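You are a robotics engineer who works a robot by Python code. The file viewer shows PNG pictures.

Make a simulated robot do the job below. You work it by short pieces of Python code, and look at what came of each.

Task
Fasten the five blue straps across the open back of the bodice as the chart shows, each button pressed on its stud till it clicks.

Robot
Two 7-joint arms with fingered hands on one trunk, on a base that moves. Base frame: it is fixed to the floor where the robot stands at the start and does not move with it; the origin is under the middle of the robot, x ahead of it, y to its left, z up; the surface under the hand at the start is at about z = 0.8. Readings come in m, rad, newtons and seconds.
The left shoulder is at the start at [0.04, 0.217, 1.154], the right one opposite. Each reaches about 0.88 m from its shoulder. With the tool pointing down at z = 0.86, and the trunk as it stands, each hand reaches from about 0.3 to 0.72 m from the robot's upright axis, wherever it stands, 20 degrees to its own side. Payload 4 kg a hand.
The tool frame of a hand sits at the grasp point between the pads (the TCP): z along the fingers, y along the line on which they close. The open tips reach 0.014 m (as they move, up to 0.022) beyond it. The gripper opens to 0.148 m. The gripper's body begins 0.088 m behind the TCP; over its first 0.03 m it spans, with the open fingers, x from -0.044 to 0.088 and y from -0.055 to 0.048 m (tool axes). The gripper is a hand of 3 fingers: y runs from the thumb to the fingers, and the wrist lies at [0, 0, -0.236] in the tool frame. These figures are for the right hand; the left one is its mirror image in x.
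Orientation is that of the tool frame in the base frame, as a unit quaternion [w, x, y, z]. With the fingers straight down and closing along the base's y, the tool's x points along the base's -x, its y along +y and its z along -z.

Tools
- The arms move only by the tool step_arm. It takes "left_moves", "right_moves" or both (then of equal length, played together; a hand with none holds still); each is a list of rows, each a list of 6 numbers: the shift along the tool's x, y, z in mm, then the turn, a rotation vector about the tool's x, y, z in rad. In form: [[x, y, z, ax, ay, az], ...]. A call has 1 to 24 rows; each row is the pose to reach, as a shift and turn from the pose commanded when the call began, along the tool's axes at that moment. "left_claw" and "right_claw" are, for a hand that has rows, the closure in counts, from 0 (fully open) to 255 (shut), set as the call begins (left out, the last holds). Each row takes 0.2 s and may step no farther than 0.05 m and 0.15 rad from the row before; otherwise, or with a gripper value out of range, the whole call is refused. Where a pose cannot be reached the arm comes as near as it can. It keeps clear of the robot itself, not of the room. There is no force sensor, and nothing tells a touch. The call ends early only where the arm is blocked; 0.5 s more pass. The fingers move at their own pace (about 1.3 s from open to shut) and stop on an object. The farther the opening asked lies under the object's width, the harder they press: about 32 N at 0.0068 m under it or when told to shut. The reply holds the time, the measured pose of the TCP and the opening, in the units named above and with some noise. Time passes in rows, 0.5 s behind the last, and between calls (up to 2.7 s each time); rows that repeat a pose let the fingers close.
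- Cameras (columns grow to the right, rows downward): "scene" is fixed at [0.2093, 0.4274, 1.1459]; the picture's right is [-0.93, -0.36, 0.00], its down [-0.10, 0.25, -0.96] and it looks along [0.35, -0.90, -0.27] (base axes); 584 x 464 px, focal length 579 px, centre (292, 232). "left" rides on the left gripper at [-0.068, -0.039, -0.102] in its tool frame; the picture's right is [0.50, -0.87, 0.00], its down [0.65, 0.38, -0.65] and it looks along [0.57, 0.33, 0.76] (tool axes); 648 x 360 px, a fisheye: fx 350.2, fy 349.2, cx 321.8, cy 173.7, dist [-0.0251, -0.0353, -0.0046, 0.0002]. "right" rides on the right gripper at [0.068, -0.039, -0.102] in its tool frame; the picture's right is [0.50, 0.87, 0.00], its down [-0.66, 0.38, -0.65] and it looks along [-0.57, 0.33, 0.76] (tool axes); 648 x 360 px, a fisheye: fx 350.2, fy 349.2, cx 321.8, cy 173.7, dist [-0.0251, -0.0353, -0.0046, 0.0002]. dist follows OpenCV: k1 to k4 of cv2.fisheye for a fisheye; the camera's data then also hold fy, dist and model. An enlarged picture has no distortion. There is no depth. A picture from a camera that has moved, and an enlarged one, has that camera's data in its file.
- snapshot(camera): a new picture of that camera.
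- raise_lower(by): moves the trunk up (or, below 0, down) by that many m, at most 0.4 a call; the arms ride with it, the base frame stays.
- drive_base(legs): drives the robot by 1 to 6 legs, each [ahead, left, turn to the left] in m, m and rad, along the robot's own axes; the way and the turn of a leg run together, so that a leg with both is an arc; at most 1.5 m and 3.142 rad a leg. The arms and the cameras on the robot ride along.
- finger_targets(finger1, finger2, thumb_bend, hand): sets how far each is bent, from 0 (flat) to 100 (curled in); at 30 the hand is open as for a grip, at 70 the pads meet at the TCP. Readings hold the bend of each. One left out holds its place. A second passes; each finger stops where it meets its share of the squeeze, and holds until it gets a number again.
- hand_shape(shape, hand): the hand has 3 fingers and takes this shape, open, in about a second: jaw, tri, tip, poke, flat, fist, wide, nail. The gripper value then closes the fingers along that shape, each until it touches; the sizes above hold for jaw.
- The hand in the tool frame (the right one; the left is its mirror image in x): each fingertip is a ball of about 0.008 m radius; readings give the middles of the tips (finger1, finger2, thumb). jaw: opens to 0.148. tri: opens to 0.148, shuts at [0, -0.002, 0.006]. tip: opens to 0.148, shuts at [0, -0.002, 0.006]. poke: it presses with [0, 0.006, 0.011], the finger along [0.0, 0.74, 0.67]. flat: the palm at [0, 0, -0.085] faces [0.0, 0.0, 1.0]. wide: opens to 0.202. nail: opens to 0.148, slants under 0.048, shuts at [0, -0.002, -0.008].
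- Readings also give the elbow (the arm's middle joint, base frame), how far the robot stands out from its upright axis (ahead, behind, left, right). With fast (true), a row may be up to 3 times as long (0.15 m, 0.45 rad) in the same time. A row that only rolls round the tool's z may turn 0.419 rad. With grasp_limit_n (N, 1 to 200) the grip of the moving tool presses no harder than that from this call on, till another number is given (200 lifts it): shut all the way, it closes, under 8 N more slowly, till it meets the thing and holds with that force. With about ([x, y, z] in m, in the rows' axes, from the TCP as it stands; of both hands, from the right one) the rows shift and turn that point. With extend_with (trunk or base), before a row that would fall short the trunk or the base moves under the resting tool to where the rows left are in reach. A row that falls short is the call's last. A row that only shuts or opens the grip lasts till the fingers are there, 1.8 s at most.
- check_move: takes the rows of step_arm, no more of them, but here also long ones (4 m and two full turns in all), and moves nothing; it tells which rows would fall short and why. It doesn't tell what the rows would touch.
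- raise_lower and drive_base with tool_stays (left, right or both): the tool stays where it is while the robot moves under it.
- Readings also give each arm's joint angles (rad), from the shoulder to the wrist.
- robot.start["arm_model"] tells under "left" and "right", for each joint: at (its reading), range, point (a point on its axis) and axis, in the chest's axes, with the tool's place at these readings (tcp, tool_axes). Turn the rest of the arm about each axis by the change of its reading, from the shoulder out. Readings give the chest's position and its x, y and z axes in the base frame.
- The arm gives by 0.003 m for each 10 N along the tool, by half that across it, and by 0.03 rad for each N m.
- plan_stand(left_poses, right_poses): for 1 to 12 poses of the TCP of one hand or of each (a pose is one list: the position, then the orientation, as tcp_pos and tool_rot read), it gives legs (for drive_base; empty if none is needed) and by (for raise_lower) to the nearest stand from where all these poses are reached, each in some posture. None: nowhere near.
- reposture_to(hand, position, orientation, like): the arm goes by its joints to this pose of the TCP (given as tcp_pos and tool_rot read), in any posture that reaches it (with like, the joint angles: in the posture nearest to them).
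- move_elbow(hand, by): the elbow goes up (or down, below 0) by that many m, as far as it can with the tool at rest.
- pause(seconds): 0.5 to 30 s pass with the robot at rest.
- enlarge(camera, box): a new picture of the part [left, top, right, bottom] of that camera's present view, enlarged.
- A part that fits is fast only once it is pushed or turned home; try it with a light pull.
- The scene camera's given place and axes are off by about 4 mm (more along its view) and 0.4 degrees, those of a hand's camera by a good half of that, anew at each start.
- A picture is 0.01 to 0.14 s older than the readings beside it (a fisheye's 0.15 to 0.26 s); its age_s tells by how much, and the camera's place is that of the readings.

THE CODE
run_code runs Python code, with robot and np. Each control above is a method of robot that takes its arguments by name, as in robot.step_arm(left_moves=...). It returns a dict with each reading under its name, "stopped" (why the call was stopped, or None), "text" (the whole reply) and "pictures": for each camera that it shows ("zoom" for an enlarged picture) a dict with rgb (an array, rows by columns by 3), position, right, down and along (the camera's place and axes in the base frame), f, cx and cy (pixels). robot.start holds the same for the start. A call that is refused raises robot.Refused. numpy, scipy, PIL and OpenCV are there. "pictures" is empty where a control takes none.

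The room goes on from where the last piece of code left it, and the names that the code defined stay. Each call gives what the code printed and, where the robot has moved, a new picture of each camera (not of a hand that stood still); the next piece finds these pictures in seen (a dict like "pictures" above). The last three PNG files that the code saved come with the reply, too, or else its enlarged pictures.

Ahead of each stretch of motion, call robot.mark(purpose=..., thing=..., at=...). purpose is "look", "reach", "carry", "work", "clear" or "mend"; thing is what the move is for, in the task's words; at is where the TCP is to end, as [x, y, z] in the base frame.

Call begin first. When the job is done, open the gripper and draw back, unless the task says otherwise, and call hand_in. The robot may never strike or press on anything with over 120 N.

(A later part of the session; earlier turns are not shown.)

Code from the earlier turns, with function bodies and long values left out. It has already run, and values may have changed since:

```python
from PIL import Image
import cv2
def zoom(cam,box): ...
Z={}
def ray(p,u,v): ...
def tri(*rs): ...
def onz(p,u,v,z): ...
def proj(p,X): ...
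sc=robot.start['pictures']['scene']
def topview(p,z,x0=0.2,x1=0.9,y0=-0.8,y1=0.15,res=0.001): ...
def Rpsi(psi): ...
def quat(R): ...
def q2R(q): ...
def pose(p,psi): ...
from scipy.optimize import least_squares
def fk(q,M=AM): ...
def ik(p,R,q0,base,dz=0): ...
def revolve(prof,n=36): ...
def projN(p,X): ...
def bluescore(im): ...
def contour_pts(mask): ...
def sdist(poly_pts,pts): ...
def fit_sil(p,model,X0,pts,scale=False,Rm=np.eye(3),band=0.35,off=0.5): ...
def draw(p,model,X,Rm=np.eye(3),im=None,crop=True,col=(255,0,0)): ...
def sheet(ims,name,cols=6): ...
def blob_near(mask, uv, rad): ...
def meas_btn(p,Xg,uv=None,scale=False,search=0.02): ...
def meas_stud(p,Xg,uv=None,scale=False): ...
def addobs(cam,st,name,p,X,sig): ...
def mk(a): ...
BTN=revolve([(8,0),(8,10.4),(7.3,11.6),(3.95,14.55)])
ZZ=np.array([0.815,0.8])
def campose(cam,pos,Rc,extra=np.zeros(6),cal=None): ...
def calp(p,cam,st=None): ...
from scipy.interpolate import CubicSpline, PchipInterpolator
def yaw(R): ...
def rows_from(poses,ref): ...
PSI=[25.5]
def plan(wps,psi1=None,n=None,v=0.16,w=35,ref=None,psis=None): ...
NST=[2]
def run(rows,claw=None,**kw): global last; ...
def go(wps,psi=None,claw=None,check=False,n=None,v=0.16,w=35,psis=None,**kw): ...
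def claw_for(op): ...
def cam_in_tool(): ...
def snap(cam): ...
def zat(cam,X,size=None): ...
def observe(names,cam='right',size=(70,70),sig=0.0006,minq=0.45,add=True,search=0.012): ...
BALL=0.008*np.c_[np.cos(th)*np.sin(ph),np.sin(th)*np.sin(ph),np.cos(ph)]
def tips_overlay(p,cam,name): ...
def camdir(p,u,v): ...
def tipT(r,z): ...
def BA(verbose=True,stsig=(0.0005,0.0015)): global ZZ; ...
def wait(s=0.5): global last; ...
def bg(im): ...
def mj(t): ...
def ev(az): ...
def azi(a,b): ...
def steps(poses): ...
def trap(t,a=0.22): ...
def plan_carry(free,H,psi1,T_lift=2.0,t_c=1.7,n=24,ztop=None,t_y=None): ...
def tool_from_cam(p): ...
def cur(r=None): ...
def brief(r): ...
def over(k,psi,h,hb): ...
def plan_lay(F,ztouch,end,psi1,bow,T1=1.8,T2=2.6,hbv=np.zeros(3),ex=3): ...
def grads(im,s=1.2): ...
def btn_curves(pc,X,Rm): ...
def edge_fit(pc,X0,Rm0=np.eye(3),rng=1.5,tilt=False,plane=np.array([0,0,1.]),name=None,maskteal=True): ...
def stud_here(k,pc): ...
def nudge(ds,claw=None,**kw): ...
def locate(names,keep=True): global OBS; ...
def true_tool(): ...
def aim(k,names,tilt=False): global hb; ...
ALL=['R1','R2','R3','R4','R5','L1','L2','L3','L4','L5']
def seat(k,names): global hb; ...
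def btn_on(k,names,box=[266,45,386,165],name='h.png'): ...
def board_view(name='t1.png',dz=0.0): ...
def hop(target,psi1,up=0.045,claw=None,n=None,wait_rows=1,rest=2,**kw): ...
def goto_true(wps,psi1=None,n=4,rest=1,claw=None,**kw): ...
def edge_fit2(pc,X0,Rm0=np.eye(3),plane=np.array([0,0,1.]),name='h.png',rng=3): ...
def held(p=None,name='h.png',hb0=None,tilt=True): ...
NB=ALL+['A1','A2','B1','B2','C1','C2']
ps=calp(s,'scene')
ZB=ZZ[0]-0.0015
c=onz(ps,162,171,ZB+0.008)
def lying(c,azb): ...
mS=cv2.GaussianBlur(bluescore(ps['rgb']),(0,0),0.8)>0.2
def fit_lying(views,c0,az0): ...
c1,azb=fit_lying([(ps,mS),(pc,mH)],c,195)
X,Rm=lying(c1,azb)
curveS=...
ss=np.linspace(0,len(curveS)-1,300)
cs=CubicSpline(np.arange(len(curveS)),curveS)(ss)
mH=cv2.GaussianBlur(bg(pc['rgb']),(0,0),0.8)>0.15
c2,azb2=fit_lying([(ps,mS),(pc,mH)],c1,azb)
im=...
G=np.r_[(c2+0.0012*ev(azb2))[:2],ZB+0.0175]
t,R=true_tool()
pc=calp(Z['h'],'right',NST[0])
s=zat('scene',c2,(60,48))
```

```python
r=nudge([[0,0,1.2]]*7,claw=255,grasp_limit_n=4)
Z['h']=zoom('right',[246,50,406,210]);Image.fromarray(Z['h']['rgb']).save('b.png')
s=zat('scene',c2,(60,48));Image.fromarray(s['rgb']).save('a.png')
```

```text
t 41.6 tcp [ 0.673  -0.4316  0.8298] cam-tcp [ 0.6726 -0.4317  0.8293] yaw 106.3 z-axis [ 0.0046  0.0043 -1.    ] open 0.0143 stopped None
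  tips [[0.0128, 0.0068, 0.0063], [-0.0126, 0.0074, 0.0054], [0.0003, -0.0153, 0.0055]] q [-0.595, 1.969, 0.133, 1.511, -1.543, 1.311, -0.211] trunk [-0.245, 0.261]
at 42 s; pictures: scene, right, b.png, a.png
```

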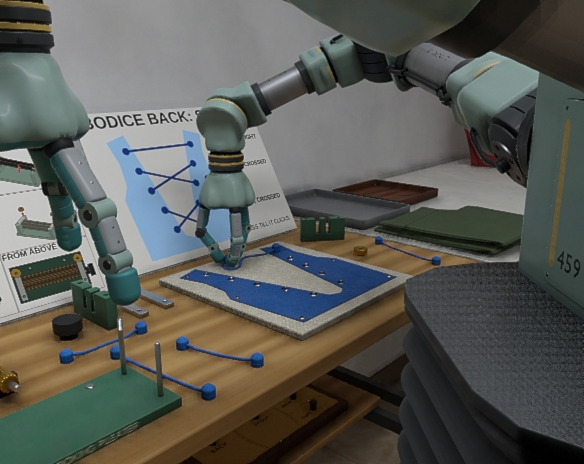

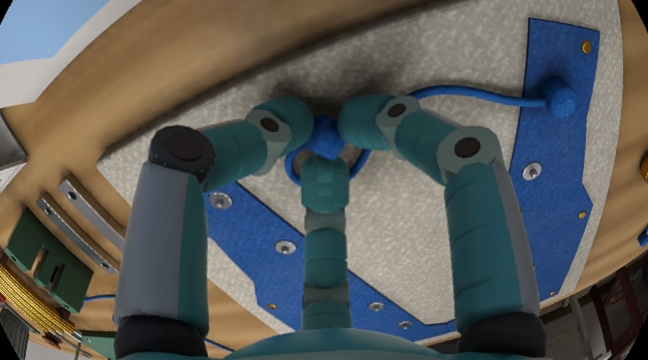

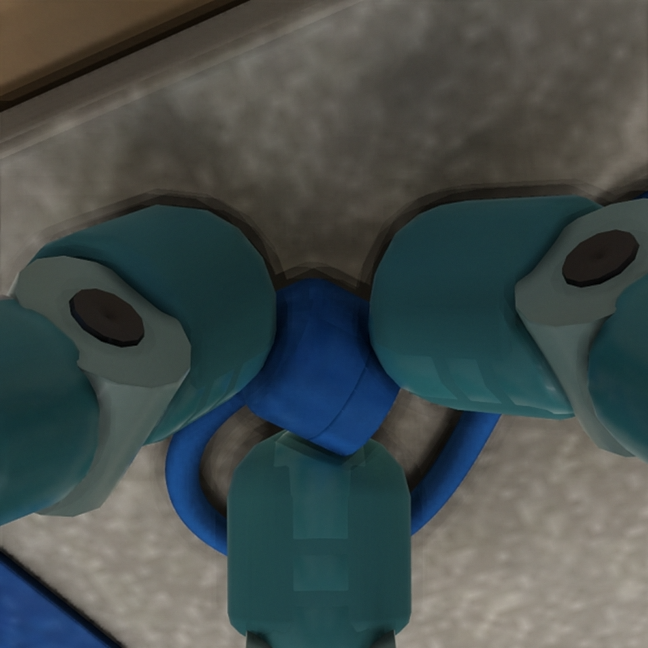

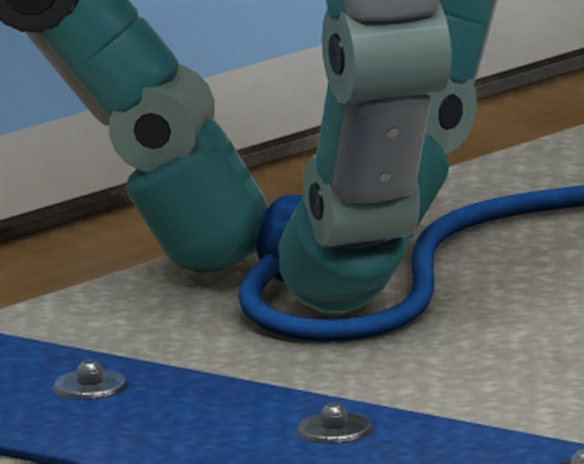

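```python
psc=calp(sc,'scene');BL=onz(psc,130,279,ZZ[1]);BR=onz(psc,297,235,ZZ[1]);e=(BR-BL)/np.linalg.norm(BR-BL)
o,dd_=ray(psc,76,112);TL=o+dd_*((BL-o)@e)/(dd_@e);print(BL,BR,TL)
nC=np.cross(e,TL-BL);nC/=np.linalg.norm(nC);nC*=-np.sign(nC[0])
def chart_clear(p,R): return min((p+R@np.array(T)-BL)@nC for T in [(0.08,-0.047,-0.10),(0.055,0,-0.045),(-0.055,0,-0.045),(0,0.055,-0.045),(0,-0.055,-0.045)])
p0=cur()[0];zg=p0[2]
wps=[[p0[0]+0.004,p0[1]-0.004,zg+0.045],[0.697,-0.452,zg+0.10],[0.708,-0.432,zg+0.06],[0.692,-0.409,zg+0.022],[0.672,-0.402,zg+0.004],[0.668,-0.401,zg]]
poses,_=plan(wps,106.3,n=15);poses+=[poses[-1]]*2
print(steps(poses),min(chart_clear(*q) for q in poses))
if min(chart_clear(*q) for q in poses)>0.025:
    robot.mark(purpose='mend',thing='fallen button of the long strap',at=wps[-1])
    r=run(rows_from(poses,cur()))
    Z['h']=zoom('right',[246,10,446,210]);Image.fromarray(Z['h']['rgb']).save('b.png')
    s=zoom('scene',[190,225,290,305]);Image.fromarray(s['rgb']).save('a.png')
```

```text
[ 0.8081 -0.3306  0.7981] [ 0.6418 -0.6844  0.7981] [ 0.9442 -0.3946  1.0672]
(np.float64(0.02636374217494629), np.float64(0.0005740113663780436)) 0.05626401359301066
t 45.1 tcp [ 0.6679 -0.4021  0.8295] cam-tcp [ 0.6678 -0.4014  0.8295] yaw 106.3 z-axis [-0.0014  0.0022 -1.    ] open 0.0153 stopped None
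  tips [[0.0128, 0.0068, 0.0063], [-0.0126, 0.0074, 0.0054], [0.0003, -0.0153, 0.0055]] q [-0.63, 2.018, 0.159, 1.574, -1.52, 1.272, -0.113] trunk [-0.245, 0.261]
at 45 s; pictures: scene, right, b.png, a.png
```

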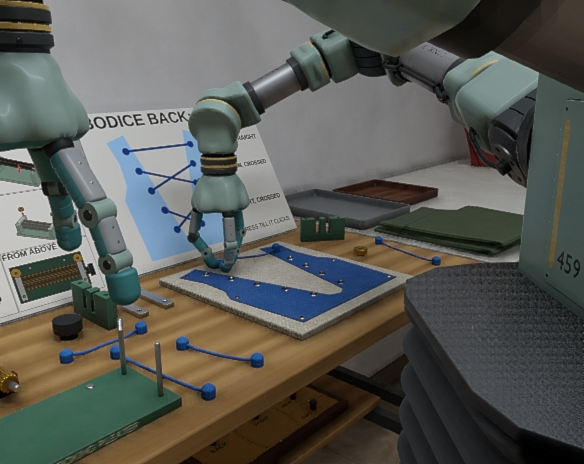

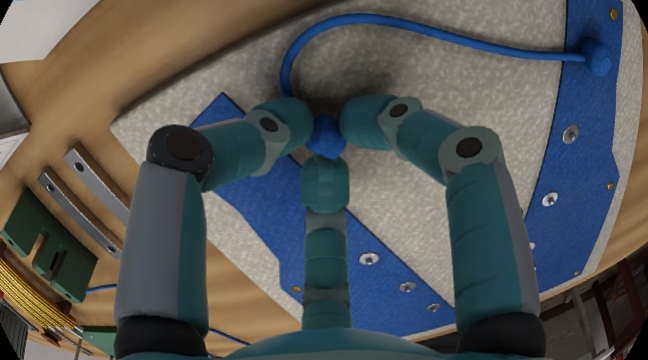

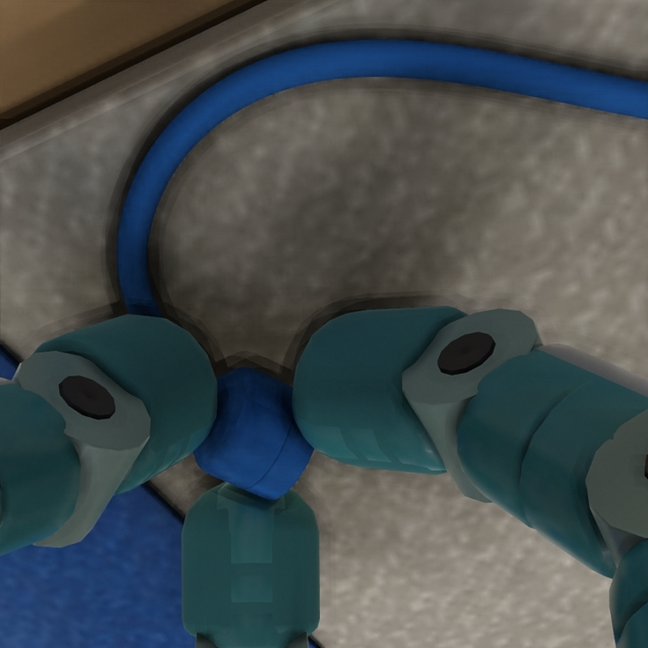

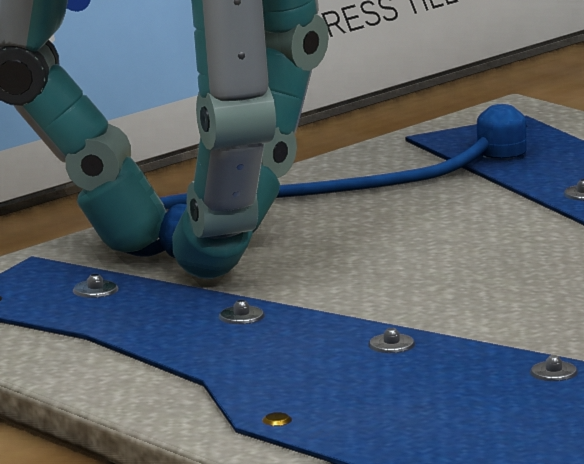

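```python
b=ev(196);sh=b*34
r=nudge([[0,0,0],[0,0,0.5],[0,0,6],list(sh*0.08+[0,0,15]),list(sh*0.35+[0,0,20]),list(sh*0.75+[0,0,20]),list(sh+[0,0,19]),list(sh+[0,0,19]),list(sh+[0,0,19]),list(sh+[0,0,19])],claw=claw_for(0.040),grasp_limit_n=200)
locate(NB,keep=False);t,R=true_tool();print(t)
cg=np.array([0.669,-0.401,ZB+0.0075])
Z['h']=zat('right',cg,(130,130));Image.fromarray(Z['h']['rgb']).save('b.png')
s=zat('scene',cg+[0,0,0.008],(60,48));Image.fromarray(s['rgb']).save('a.png')
```

```text
t 47.9 tcp [ 0.6356 -0.4112  0.8491] cam-tcp [ 0.6359 -0.4115  0.8488] yaw 106.3 z-axis [ 0.0002  0.0012 -1.    ] open 0.0418 stopped None
  tips [[0.0248, 0.014, 0.0047], [-0.0239, 0.0141, 0.0055], [-0.0007, -0.0281, 0.006]] q [-0.379, 1.96, 0.007, 1.709, -1.618, 1.354, -0.08] trunk [-0.245, 0.261]
R2 q 0.85 shift [-0.38 -1.63  0.64]
L2 q 0.74 shift [-1.41 -1.47 -0.47]
L4 q 0.93 shift [-1.13 -1.82 -0.19]
L5 q 0.83 shift [-1.03 -2.01 -0.16]
A2 q 0.87 shift [-1.57 -1.29 -0.72]
B1 q 0.66 shift [-1.04 -0.47 -0.88]
station delta [-2.0392  0.2421  0.1893 -0.9502 -0.1788  0.1368] res [0.5 0.8 0.2 0.5 0.3 0.9]
[ 0.637  -0.4097  0.8488]
at 48 s; pictures: scene, right, b.png, a.png
```

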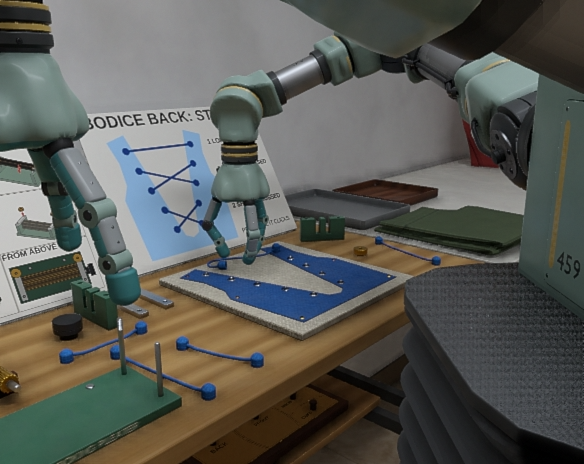

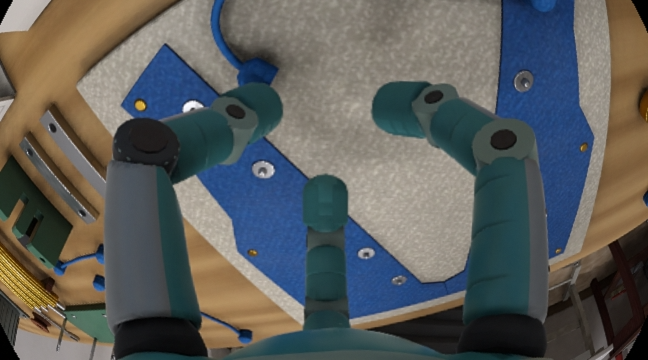

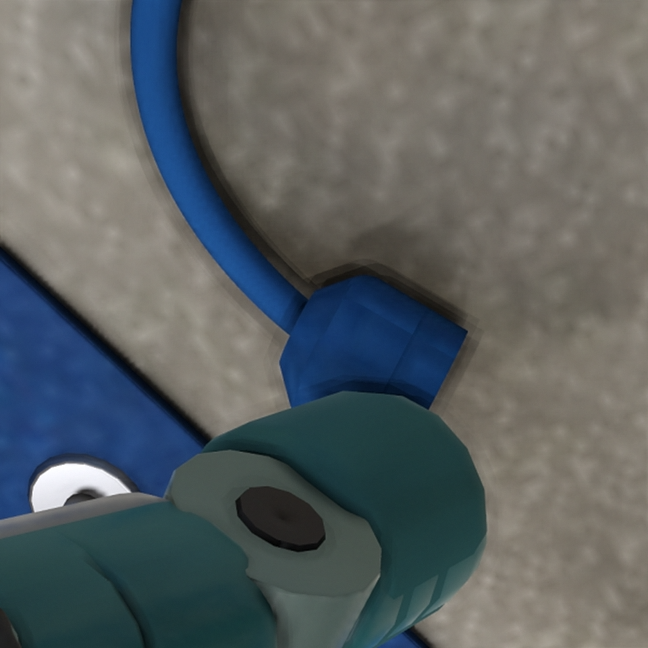

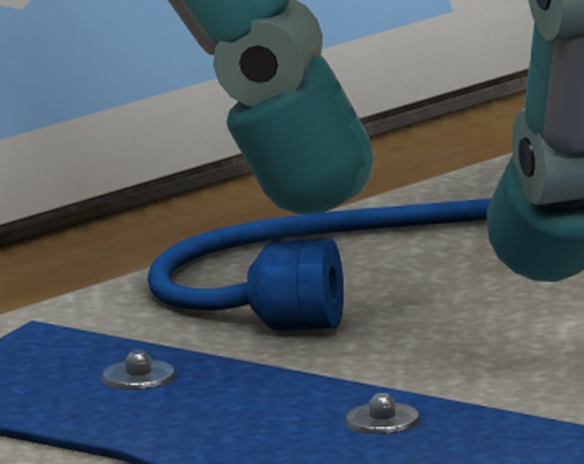

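```python
pc=calp(Z['h'],'right',NST[0]);ps=calp(s,'scene')
mH=cv2.GaussianBlur(bg(pc['rgb']),(0,0),0.8)>0.15;mS=cv2.GaussianBlur(bg(ps['rgb']),(0,0),0.8)>0.15
c0,_=tri(ray(ps,294,285),ray(pc,368,352));c3,azb3=fit_lying([(ps,mS),(pc,mH)],c0,193);print(c0,c3,azb3)
X,Rm=lying(c3,azb3);b=ev(azb3);lat=ev(azb3+90)
th=t+R@np.array([0,-0.0285,0.0058]);print('thumb',th,'along b from base plane',(th-X)@b*1e3,'lateral',(th-X)@lat*1e3,'height over axis',(th-X)[2]*1e3)
im=draw(ps,BTN,X,Rm,crop=False);im=draw(ps,BALL*1.25,th,im=im,crop=False);Image.fromarray(im).save('a.png')
im=draw(pc,BTN,X,Rm,crop=False);im=draw(pc,BALL*1.25,th,im=im,crop=False);Image.fromarray(im).save('b.png')
low=tri(ray(ps,310,213),(th,np.array([0,0,1.])));print('lowest outline point',low, (low[0]-X)@b*1e3)
```

```text
[ 0.6697 -0.4007  0.8172] [ 0.6693 -0.3995  0.8178] 194.99511598264908
thumb [ 0.6644 -0.4017  0.843 ] along b from base plane -1.9624686027267941 lateral 0.8721113707726227 height over axis 25.289203501006273
lowest outline point (array([ 0.6651, -0.4013,  0.831 ]), array([0.84, 0.84])) -2.7762524449408805
at 48 s; pictures: a.png, b.png
```

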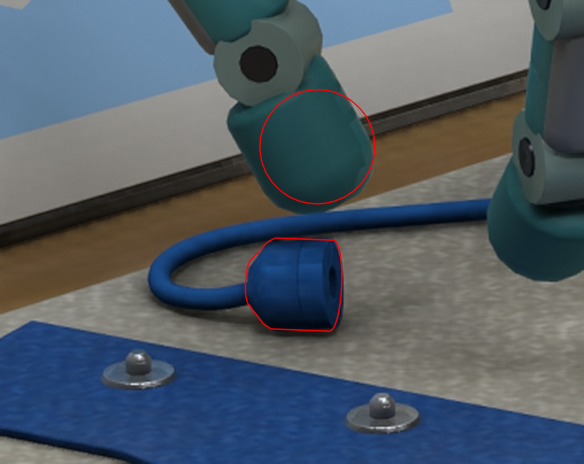

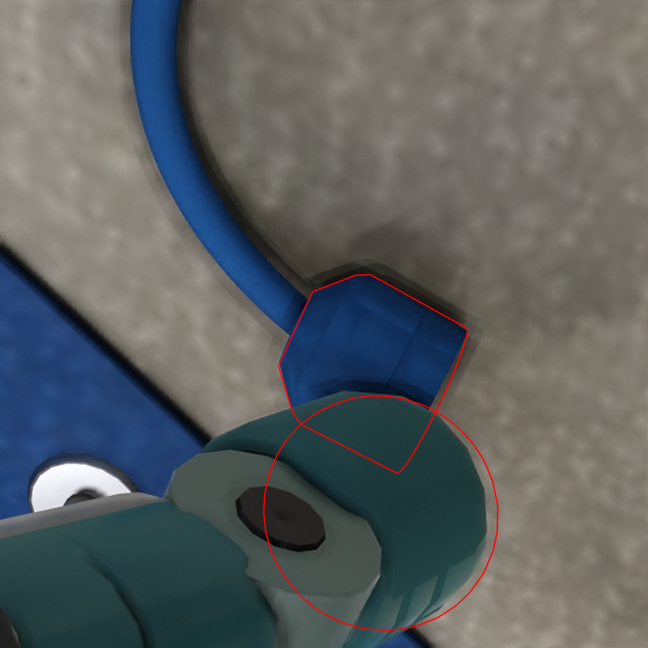

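```python
robot.mark(purpose='mend',thing='fallen button of the long strap',at=list(t+b*0.02+[0,0,-0.010]))
L0=-0.9*lat
path=[(0,-3),(0,-6),(0,-7.7),(1.5,-7.7),(4.5,-7.5),(8,-7.5),(11.5,-7.8),(14.5,-8.4),(17,-9.1),(19,-9.8),(19,-9.8),(19,-9.8)]
r=nudge([list(L0+b*x+[0,0,z]) for x,z in path])
s=zat('scene',cg+[0,0,0.008],(60,48));Image.fromarray(s['rgb']).save('a.png')
Z['h']=zat('right',cg+b*0.012,(130,130));Image.fromarray(Z['h']['rgb']).save('b.png')
```

```text
t 50.4 tcp [ 0.6171 -0.4151  0.8392] cam-tcp [ 0.6186 -0.4143  0.839 ] yaw 106.3 z-axis [-0.0015  0.0031 -1.    ] open 0.0401 stopped None
  tips [[0.0248, 0.014, 0.0047], [-0.0239, 0.0141, 0.0055], [-0.0007, -0.0281, 0.006]] q [-0.283, 1.929, -0.089, 1.782, -1.663, 1.339, -0.035] trunk [-0.245, 0.261]
at 50 s; pictures: scene, right, a.png, b.png
```

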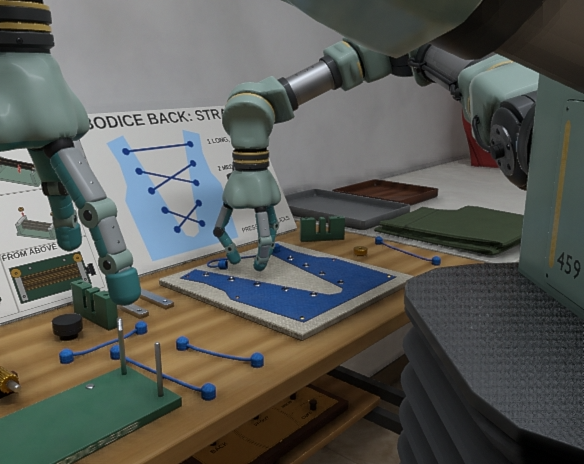

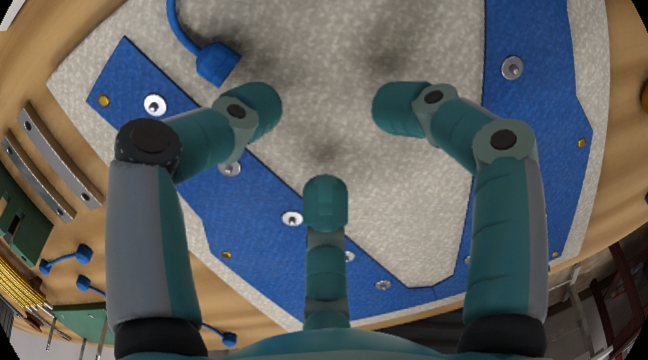

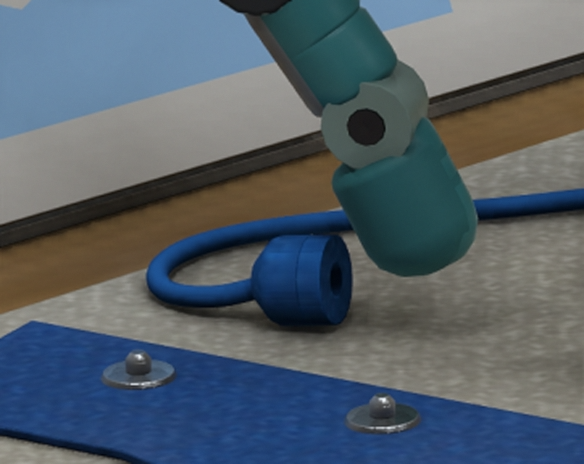

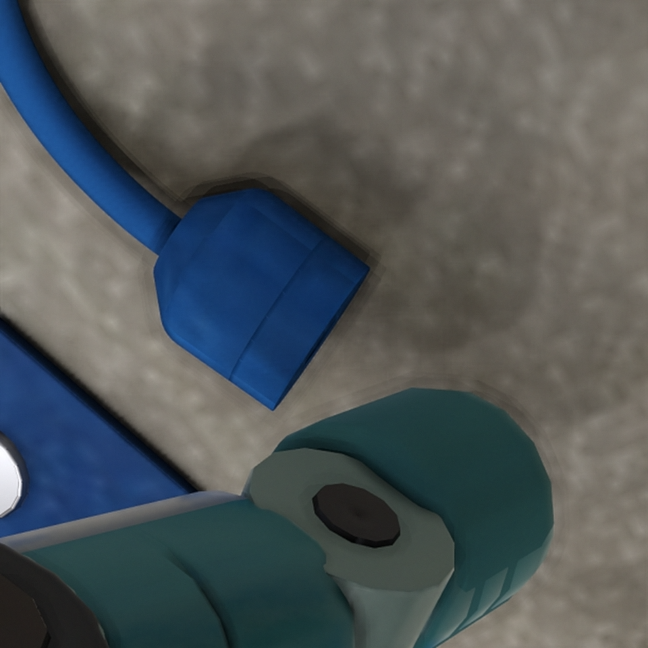

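```python
locate(NB,keep=False);t,R=true_tool();print(t)
pc=calp(Z['h'],'right',NST[0]);ps=calp(s,'scene')
mH=cv2.GaussianBlur(bg(pc['rgb']),(0,0),0.8)>0.15;mS=cv2.GaussianBlur(bg(ps['rgb']),(0,0),0.8)>0.15
c0,_=tri(ray(ps,301,280),ray(pc,255,295));c3,azb3=fit_lying([(ps,mS),(pc,mH)],c0,186);print(c0,c3,azb3)
X,Rm=lying(c3,azb3);b=ev(azb3);lat=ev(azb3+90)
def thumb_rel():
    t,R=true_tool();th=t+R@np.array([0,-0.0283,0.0058]);return np.array([(th-X)@b,(th-X)@lat,(th-X)[2]])*1e3
rel=thumb_rel();print('thumb rel',rel)
Image.fromarray(draw(pc,BTN,X,Rm,crop=False)).save('b.png')
def tr(x,y,z): return list(b*(x-rel[0])+lat*(y-rel[1])+[0,0,z-rel[2]])
r=nudge([tr(rel[0],rel[1],19),tr(rel[0]-4,rel[1]*.8,22.5),tr(5,rel[1]*.4,23),tr(-1.5,0,22),tr(-3,0,19),tr(-3,0,15.5),tr(-3,0,13.5),tr(-3,0,13.5),tr(-3,0,13.5),tr(-3,0,13.5)])
locate(NB,keep=False);print('thumb rel',thumb_rel())
s=zat('scene',cg+[0,0,0.008],(60,48));Image.fromarray(s['rgb']).save('a.png')
Z['h']=zat('right',cg+b*0.008,(130,130));Image.fromarray(Z['h']['rgb']).save('h.png')
```

```text
R2 q 0.88 shift [-0.09 -0.44  0.15]
L1 q 0.70 shift [-0.38 -0.34 -0.28]
L3 q 0.84 shift [-0.69 -0.75 -0.15]
L5 q 0.85 shift [-0.55 -0.85  0.01]
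A2 q 0.87 shift [-1.1  -0.5   0.21]
B1 q 0.81 shift [-0.71  0.02  0.09]
C1 q 0.73 shift [-1.    0.16  0.16]
C2 q 0.81 shift [-0.77 -0.08 -0.21]
station delta [-0.7552  0.3596 -0.0088  1.2542 -0.271   1.4264] res [0.8 0.8 1.  0.4 0.5 0.8 0.5 0.6]
[ 0.619  -0.4137  0.8391]
[ 0.6687 -0.4018  0.8179] [ 0.6695 -0.4019  0.8177] 185.6042016171899
thumb rel [16.304   1.5698 15.5995]
t 53.1 tcp [ 0.6368 -0.4101  0.8427] cam-tcp [ 0.637  -0.4097  0.8404] yaw 106.2 z-axis [ 0.0093  0.0025 -1.    ] open 0.0401 stopped None
  tips [[0.0248, 0.014, 0.0047], [-0.0239, 0.0141, 0.0055], [0.0002, -0.0262, 0.0063]] q [-0.405, 1.953, 0.016, 1.705, -1.621, 1.325, -0.066] trunk [-0.245, 0.261]
R2 q 0.84 shift [-0.07  0.41 -0.04]
L2 q 0.88 shift [-0.55 -0.27  0.05]
L4 q 0.87 shift [-0.03 -0.24 -0.16]
L5 q 0.83 shift [ 0.06 -0.3  -0.36]
B1 q 0.77 shift [-0.47 -0.09 -0.19]
station delta [-0.6476 -0.1618 -0.9022 -0.4353  1.5893  0.8428] res [0.3 0.6 0.1 0.5 0.4]
thumb rel [-2.7619 -0.407  17.7749]
at 53 s; pictures: scene, right, b.png, a.png, h.png
```

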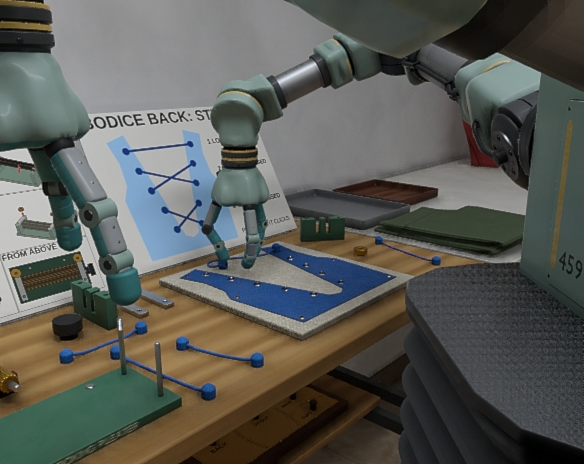

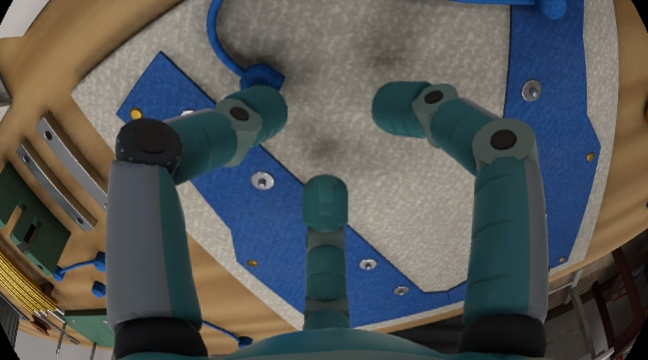

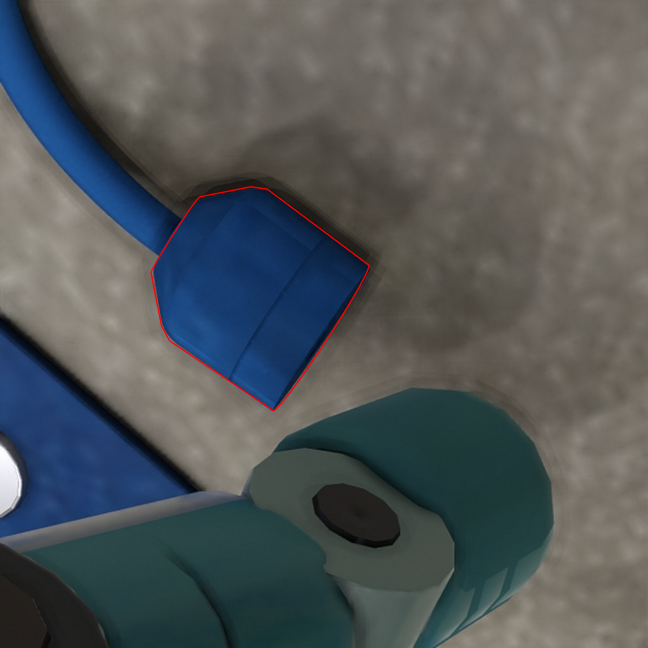

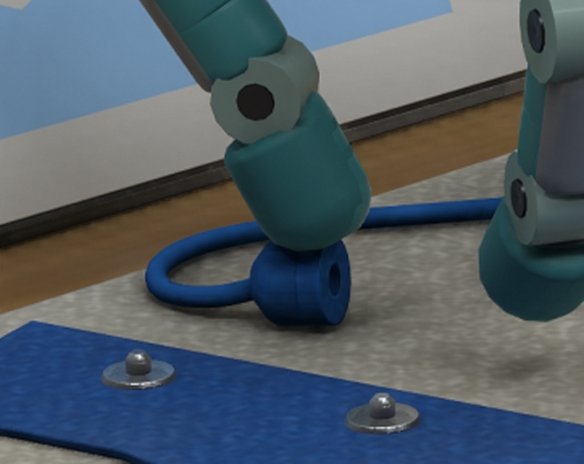

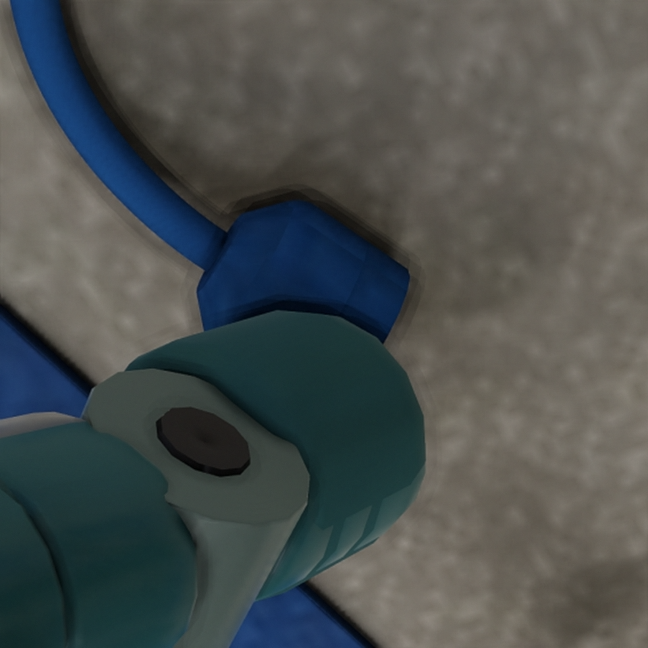

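```python
r=nudge([list(b*x+[0,0,z]) for x,z in [(1.5,0.3),(4,0.8),(6.5,1.3),(8.5,1.6),(8.5,1.6),(8.5,1.6)]])
locate(NB,keep=False);print('thumb rel',thumb_rel())
s=zat('scene',cg+[0,0,0.008],(60,48));Image.fromarray(s['rgb']).save('a.png')
Z['h']=zat('right',cg+b*0.008,(130,130));Image.fromarray(Z['h']['rgb']).save('h.png')
```

```text
t 55.1 tcp [ 0.628  -0.4121  0.8408] cam-tcp [ 0.6297 -0.4109  0.84  ] yaw 106.2 z-axis [ 0.0036  0.0004 -1.    ] open 0.0407 stopped None
  tips [[0.0248, 0.014, 0.0047], [-0.0239, 0.0141, 0.0055], [0.0003, -0.0275, 0.0053]] q [-0.354, 1.944, -0.026, 1.74, -1.641, 1.33, -0.049] trunk [-0.245, 0.261]
R2 q 0.85 shift [-0.03  0.28 -0.04]
L2 q 0.88 shift [-0.16 -0.26 -0.14]
L4 q 0.89 shift [ 0.1  -0.05 -0.16]
L5 q 0.85 shift [ 0.08 -0.07 -0.18]
A2 q 0.74 shift [-0.08 -0.12 -0.32]
B1 q 0.80 shift [ 0.1  -0.21 -0.71]
C1 q 0.72 shift [-0.29 -0.21 -0.74]
C2 q 0.81 shift [-0.11 -0.32 -0.72]
station delta [-0.025   0.1341 -0.5466 -0.2164  0.0345 -1.3555] res [0.4 0.  0.4 0.4 0.5 0.7 0.6 0.5]
thumb rel [ 5.1712 -0.012  17.1723]
at 55 s; pictures: scene, right, a.png, h.png
```

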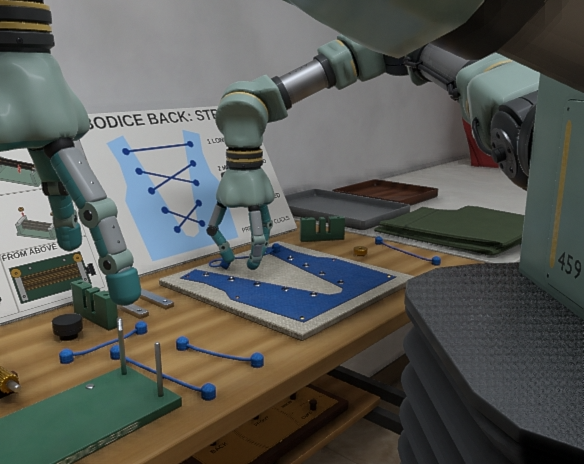

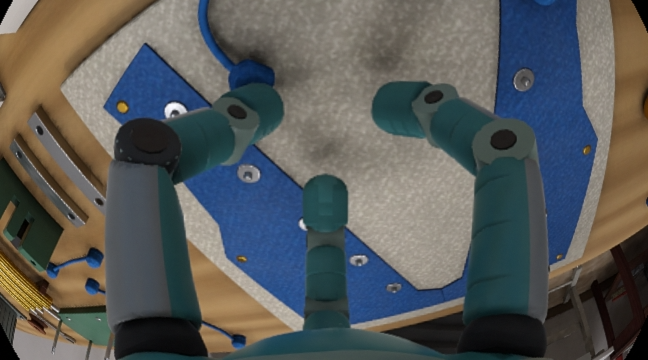

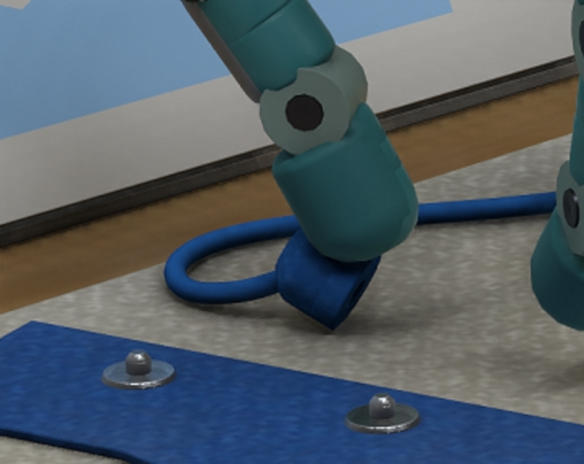

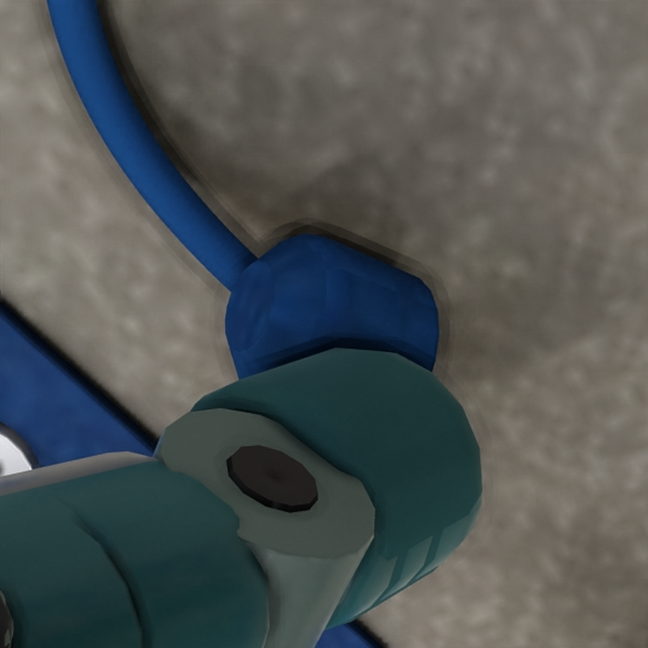

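```python
r=nudge([list(b*x+[0,0,z]) for x,z in [(1.5,-0.2),(4,-0.8),(6.5,-1.7),(8.5,-2.6),(10,-3.2),(10,-3.2),(10,-3.2)]])
locate(NB,keep=False);print('thumb rel',thumb_rel())
s=zat('scene',cg+[0,0,0.008],(60,48));Image.fromarray(s['rgb']).save('a.png')
Z['h']=zat('right',cg+b*0.012,(130,130));Image.fromarray(Z['h']['rgb']).save('h.png')
```

```text
t 57.0 tcp [ 0.6175 -0.4136  0.8358] cam-tcp [ 0.6176 -0.4121  0.8354] yaw 106.3 z-axis [-0.0026  0.0027 -1.    ] open 0.0401 stopped None
  tips [[0.0248, 0.014, 0.0047], [-0.0239, 0.0141, 0.0055], [-0.0006, -0.0293, 0.0062]] q [-0.302, 1.93, -0.079, 1.782, -1.662, 1.326, -0.024] trunk [-0.245, 0.261]
R2 q 0.87 shift [-0.94  0.25  0.64]
L1 q 0.67 shift [-1.27  0.26  0.19]
L3 q 0.79 shift [-1.23 -0.24  0.69]
L5 q 0.84 shift [-0.89 -0.51  0.86]
A2 q 0.87 shift [-1.59 -0.48  0.98]
B1 q 0.80 shift [-1.56  0.16  0.6 ]
C1 q 0.64 shift [-1.93  0.36  0.57]
C2 q 0.81 shift [-1.7   0.14  0.36]
station delta [-0.6885 -0.7133 -0.4015  1.712  -1.0406  0.98  ] res [0.7 0.6 0.4 0.5 0.5 0.8 0.5 0.5]
thumb rel [16.336   0.0482 11.5868]
at 57 s; pictures: scene, right, a.png, h.png
```

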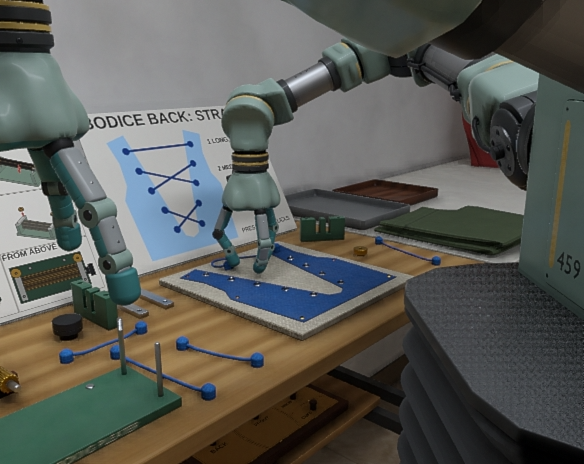

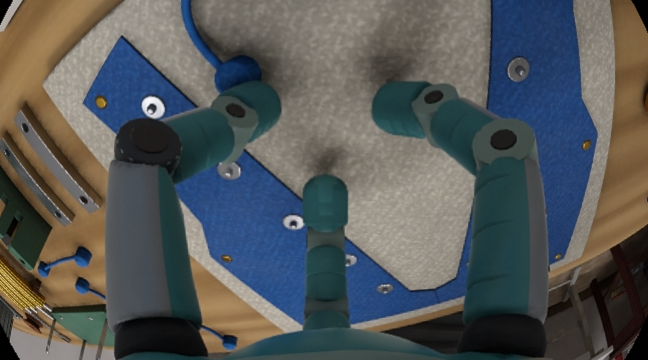

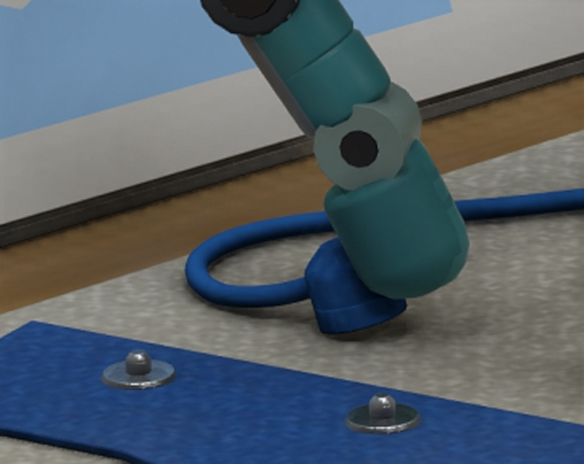

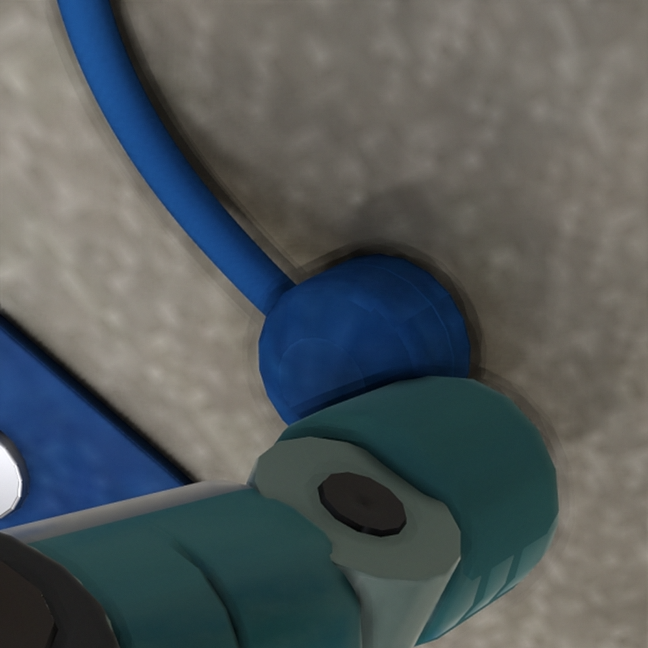

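```python
ref=true_tool();t=ref[0];U=np.array([0.656,-0.403,ZB])
robot.mark(purpose='mend',thing='second button of the long strap',at=list(U+[0,0,0.016]))
pts=[t+b*0.003+[0,0,0.0005],t+b*0.007+[0,0,0.002],t+b*0.010+[0,0,0.007],t+b*0.010+[0,0,0.015]]
E=U+[0,0,0.043];p4=pts[-1]
poses=[(p,ref[1]) for p in pts]
for i in range(1,8):
    a=0.5-0.5*np.cos(np.pi*i/7);p=p4+(E-p4)*a;p[2]+=0.006*np.sin(np.pi*i/7)
    poses.append((p,Rpsi(106.3+(143-106.3)*trap(i/7,0.25))))
poses+=[poses[-1]]*3;print(steps(poses))
r=run(rows_from(poses,ref),claw=claw_for(0.032));PSI[0]=143
locate(NB,keep=False)
Z['h']=zoom('right',[246,20,406,180]);pc=calp(Z['h'],'right',NST[0]);Image.fromarray(Z['h']['rgb']).save('b.png')
s=zat('scene',U+[0,0,0.008],(60,48));Image.fromarray(s['rgb']).save('a.png')
```

```text
(np.float64(0.01074633410778553), np.float64(0.12200682580608035))
t 60.0 tcp [ 0.6547 -0.4032  0.8551] cam-tcp [ 0.6541 -0.4041  0.854 ] yaw 143.0 z-axis [-0.0046 -0.0012 -1.    ] open 0.0313 stopped None
  tips [[0.0192, 0.0117, 0.0054], [-0.0203, 0.0117, 0.0064], [-0.0001, -0.0233, 0.0058]] q [-0.49, 2.016, 0.08, 1.632, -1.545, 1.332, -0.756] trunk [-0.245, 0.261]
R3 q 0.89 shift [-0.66 -1.59  1.46]
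R4 q 0.87 shift [-0.67 -2.02  1.4 ]
R5 q 0.87 shift [-0.74 -2.27  1.34]
L1 q 0.92 shift [-2.25 -1.98  0.16]
L3 q 0.93 shift [-1.74 -2.43  0.83]
L4 q 0.88 shift [-1.48 -2.45  1.  ]
L5 q 0.84 shift [-1.33 -2.63  1.06]
A1 q 0.81 shift [-2.89 -1.59 -0.12]
A2 q 0.80 shift [-2.86 -2.31  0.51]
B2 q 0.75 shift [-3.27 -1.87  0.54]
C2 q 0.84 shift [-3.07 -1.27 -0.76]
station delta [-2.087  -0.89   -1.4081  3.5617 -1.2296  1.2461] res [0.5 0.  0.1 0.4 0.5 0.1 0.5 0.7 0.3 0.8 0.7]
at 60 s; pictures: scene, right, b.png, a.png
```

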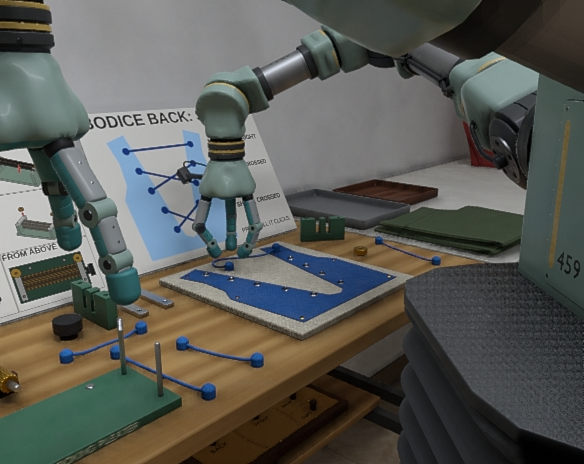

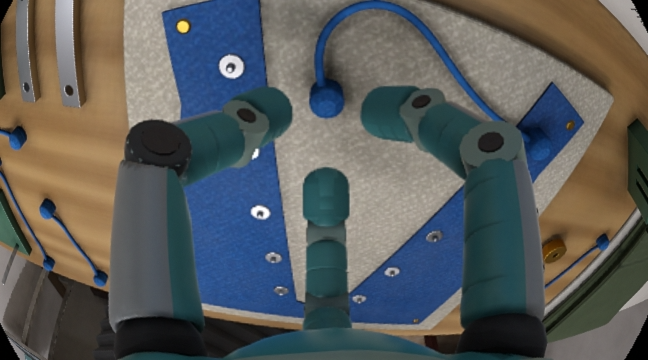

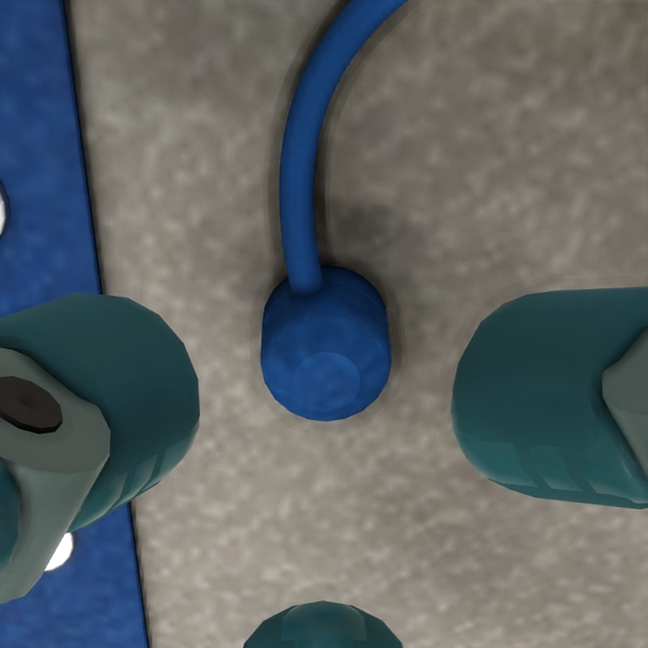

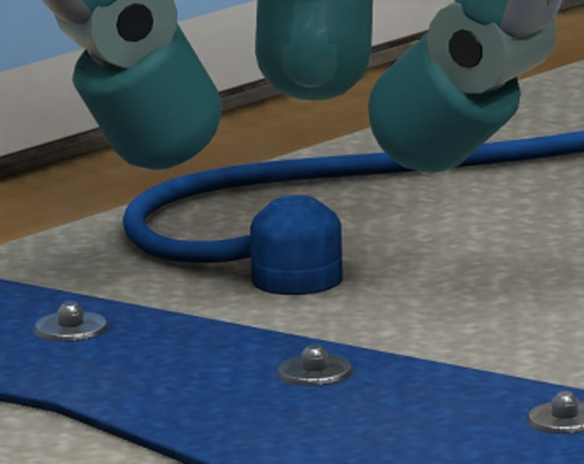

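```python
ps=calp(s,'scene')
Xh,q1,_=meas_btn(pc,U,(326,343));Xs,q2,_=meas_btn(ps,U,(296,246))
U,res=tri((pc['position'],(Xh-pc['position'])/np.linalg.norm(Xh-pc['position'])),(ps['position'],(Xs-ps['position'])/np.linalg.norm(Xs-ps['position'])));print(U,res,q1,q2,ZB)
print('cord az',azi(U,onz(pc,298,200,ZB+0.005)))
G=np.r_[U[:2],ZB+0.0160]
r=goto_true([G],151,n=5,rest=2)
locate(NB,keep=False);t,R=true_tool();print('tool-G',(t-G)*1e3)
```

```text
[ 0.6569 -0.4032  0.81  ] [0.04 0.04] 0.864009408621571 0.9253698712047896 0.8102660906083452
cord az 3.2632481172971626
steps (np.float64(0.007583190459394549), np.float64(0.038198808240528376))
t 61.5 tcp [ 0.6558 -0.4053  0.8267] cam-tcp [ 0.6562 -0.4038  0.8271] yaw 151.0 z-axis [-0.0009  0.0022 -1.    ] open 0.0312 stopped None
  tips [[0.0192, 0.0117, 0.0054], [-0.0203, 0.0117, 0.0064], [-0.0001, -0.0233, 0.0058]] q [-0.567, 1.995, 0.106, 1.627, -1.55, 1.267, -0.867] trunk [-0.245, 0.261]
R3 q 0.86 shift [ 0.34 -1.66  0.35]
R4 q 0.87 shift [ 0.17 -2.14  0.31]
L1 q 0.81 shift [-0.97 -0.99  0.14]
L3 q 0.92 shift [-0.75 -1.84  0.23]
L4 q 0.82 shift [-0.65 -2.11  0.22]
L5 q 0.77 shift [-0.65 -2.57  0.17]
A1 q 0.83 shift [-2.49 -1.49 -0.22]
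A2 q 0.70 shift [-2.63 -2.51  0.01]
B2 q 0.76 shift [-3.44 -2.3   0.06]
station delta [-0.539  -0.5209 -0.6155  0.2252 -4.6692  5.3496] res [0.2 0.1 0.4 0.3 0.1 0.4 0.9 0.2 0.8]
tool-G [0.0236 0.5418 0.9067]
at 62 s; pictures: scene, right, 441_zoom.png, 442_zoom.png, 443_zoom.png
```

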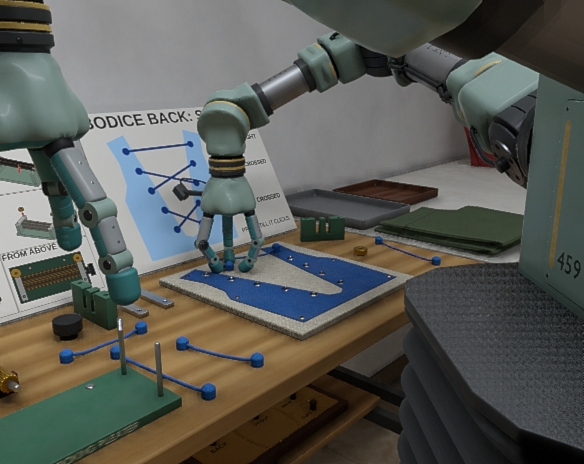

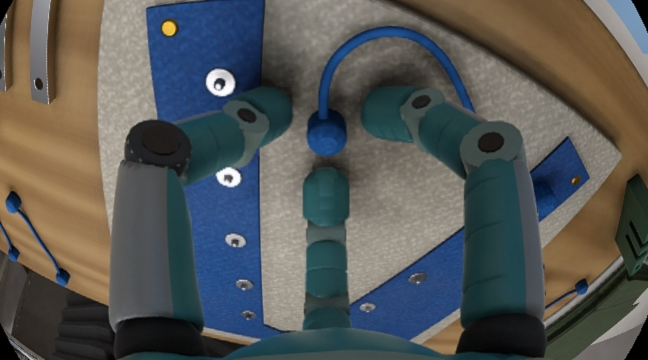

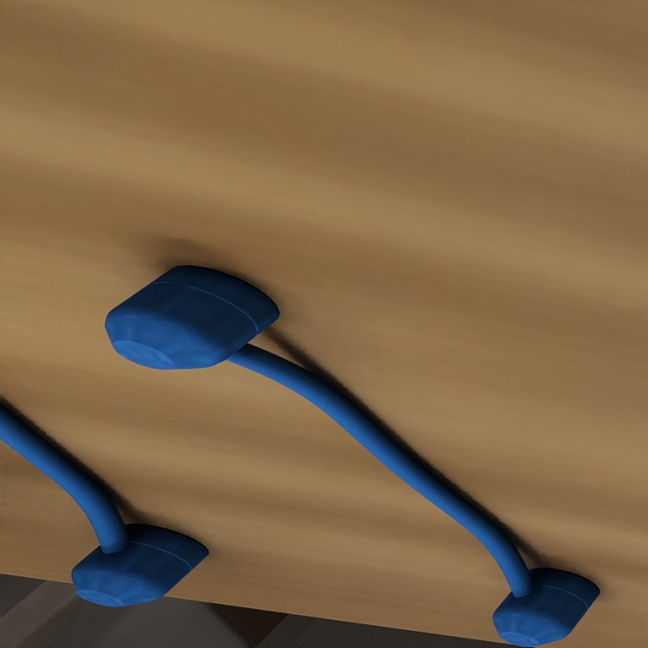

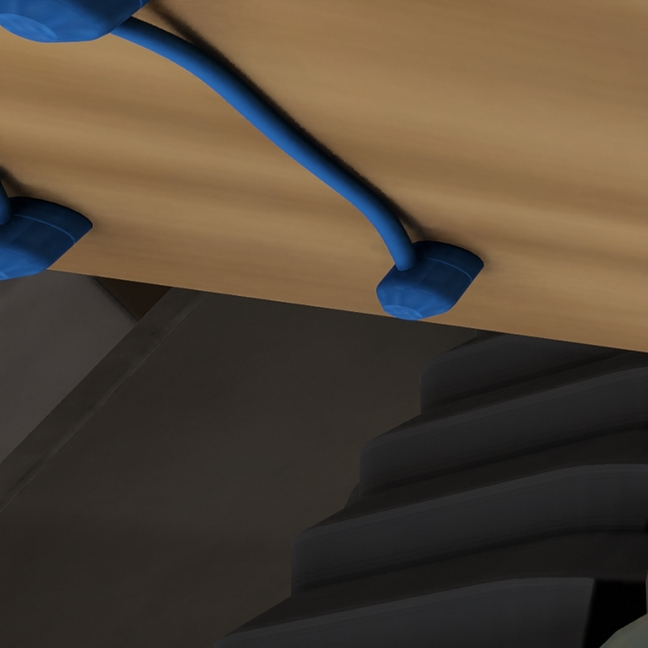

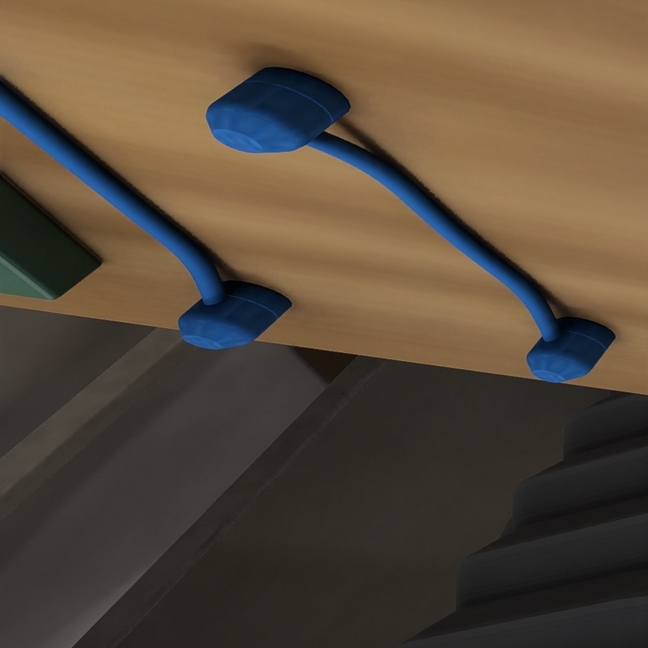

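```python
r=nudge([[0,0,0]]*5,claw=255,grasp_limit_n=15)
locate(ALL[1:],keep=False);t,R=true_tool()
hb=R.T@(np.r_[U[:2],ZB]-t);print('expected',hb*1e3)
hb,ax,q,_=held();print(hb*1e3,ax,q)
s=zat('scene',U+[0,0,0.008],(60,48));Image.fromarray(s['rgb']).save('a.png')
```

```text
t 63.2 tcp [ 0.6546 -0.4038  0.8273] cam-tcp [ 0.6562 -0.4037  0.8265] yaw 151.0 z-axis [ 0.0004  0.0033 -1.    ] open 0.0113 stopped None
  tips [[0.0126, 0.008, 0.0053], [-0.0086, 0.0049, 0.005], [-0.0004, -0.012, 0.005]] q [-0.567, 1.993, 0.106, 1.628, -1.55, 1.265, -0.866] trunk [-0.245, 0.261]
R3 q 0.87 shift [ 0.1  -0.97  0.36]
R4 q 0.86 shift [ 0.09 -1.25  0.21]
L1 q 0.81 shift [-0.74 -1.29 -0.07]
L3 q 0.92 shift [-0.5  -1.51  0.04]
L4 q 0.79 shift [-0.36 -1.43  0.01]
L5 q 0.77 shift [-0.31 -1.56 -0.07]
station delta [-1.083  -0.4972 -0.7518 -0.0202 -1.0306  0.1019] res [0.3 0.1 0.2 0.4 0.2 0.3]
expected [ 0.272   0.7282 16.4401]
[ 0.7808  1.3421 16.4401] [-0.0003  0.003   1.    ] 0.3987417863786161
at 63 s; pictures: scene, right, h.png, a.png
```

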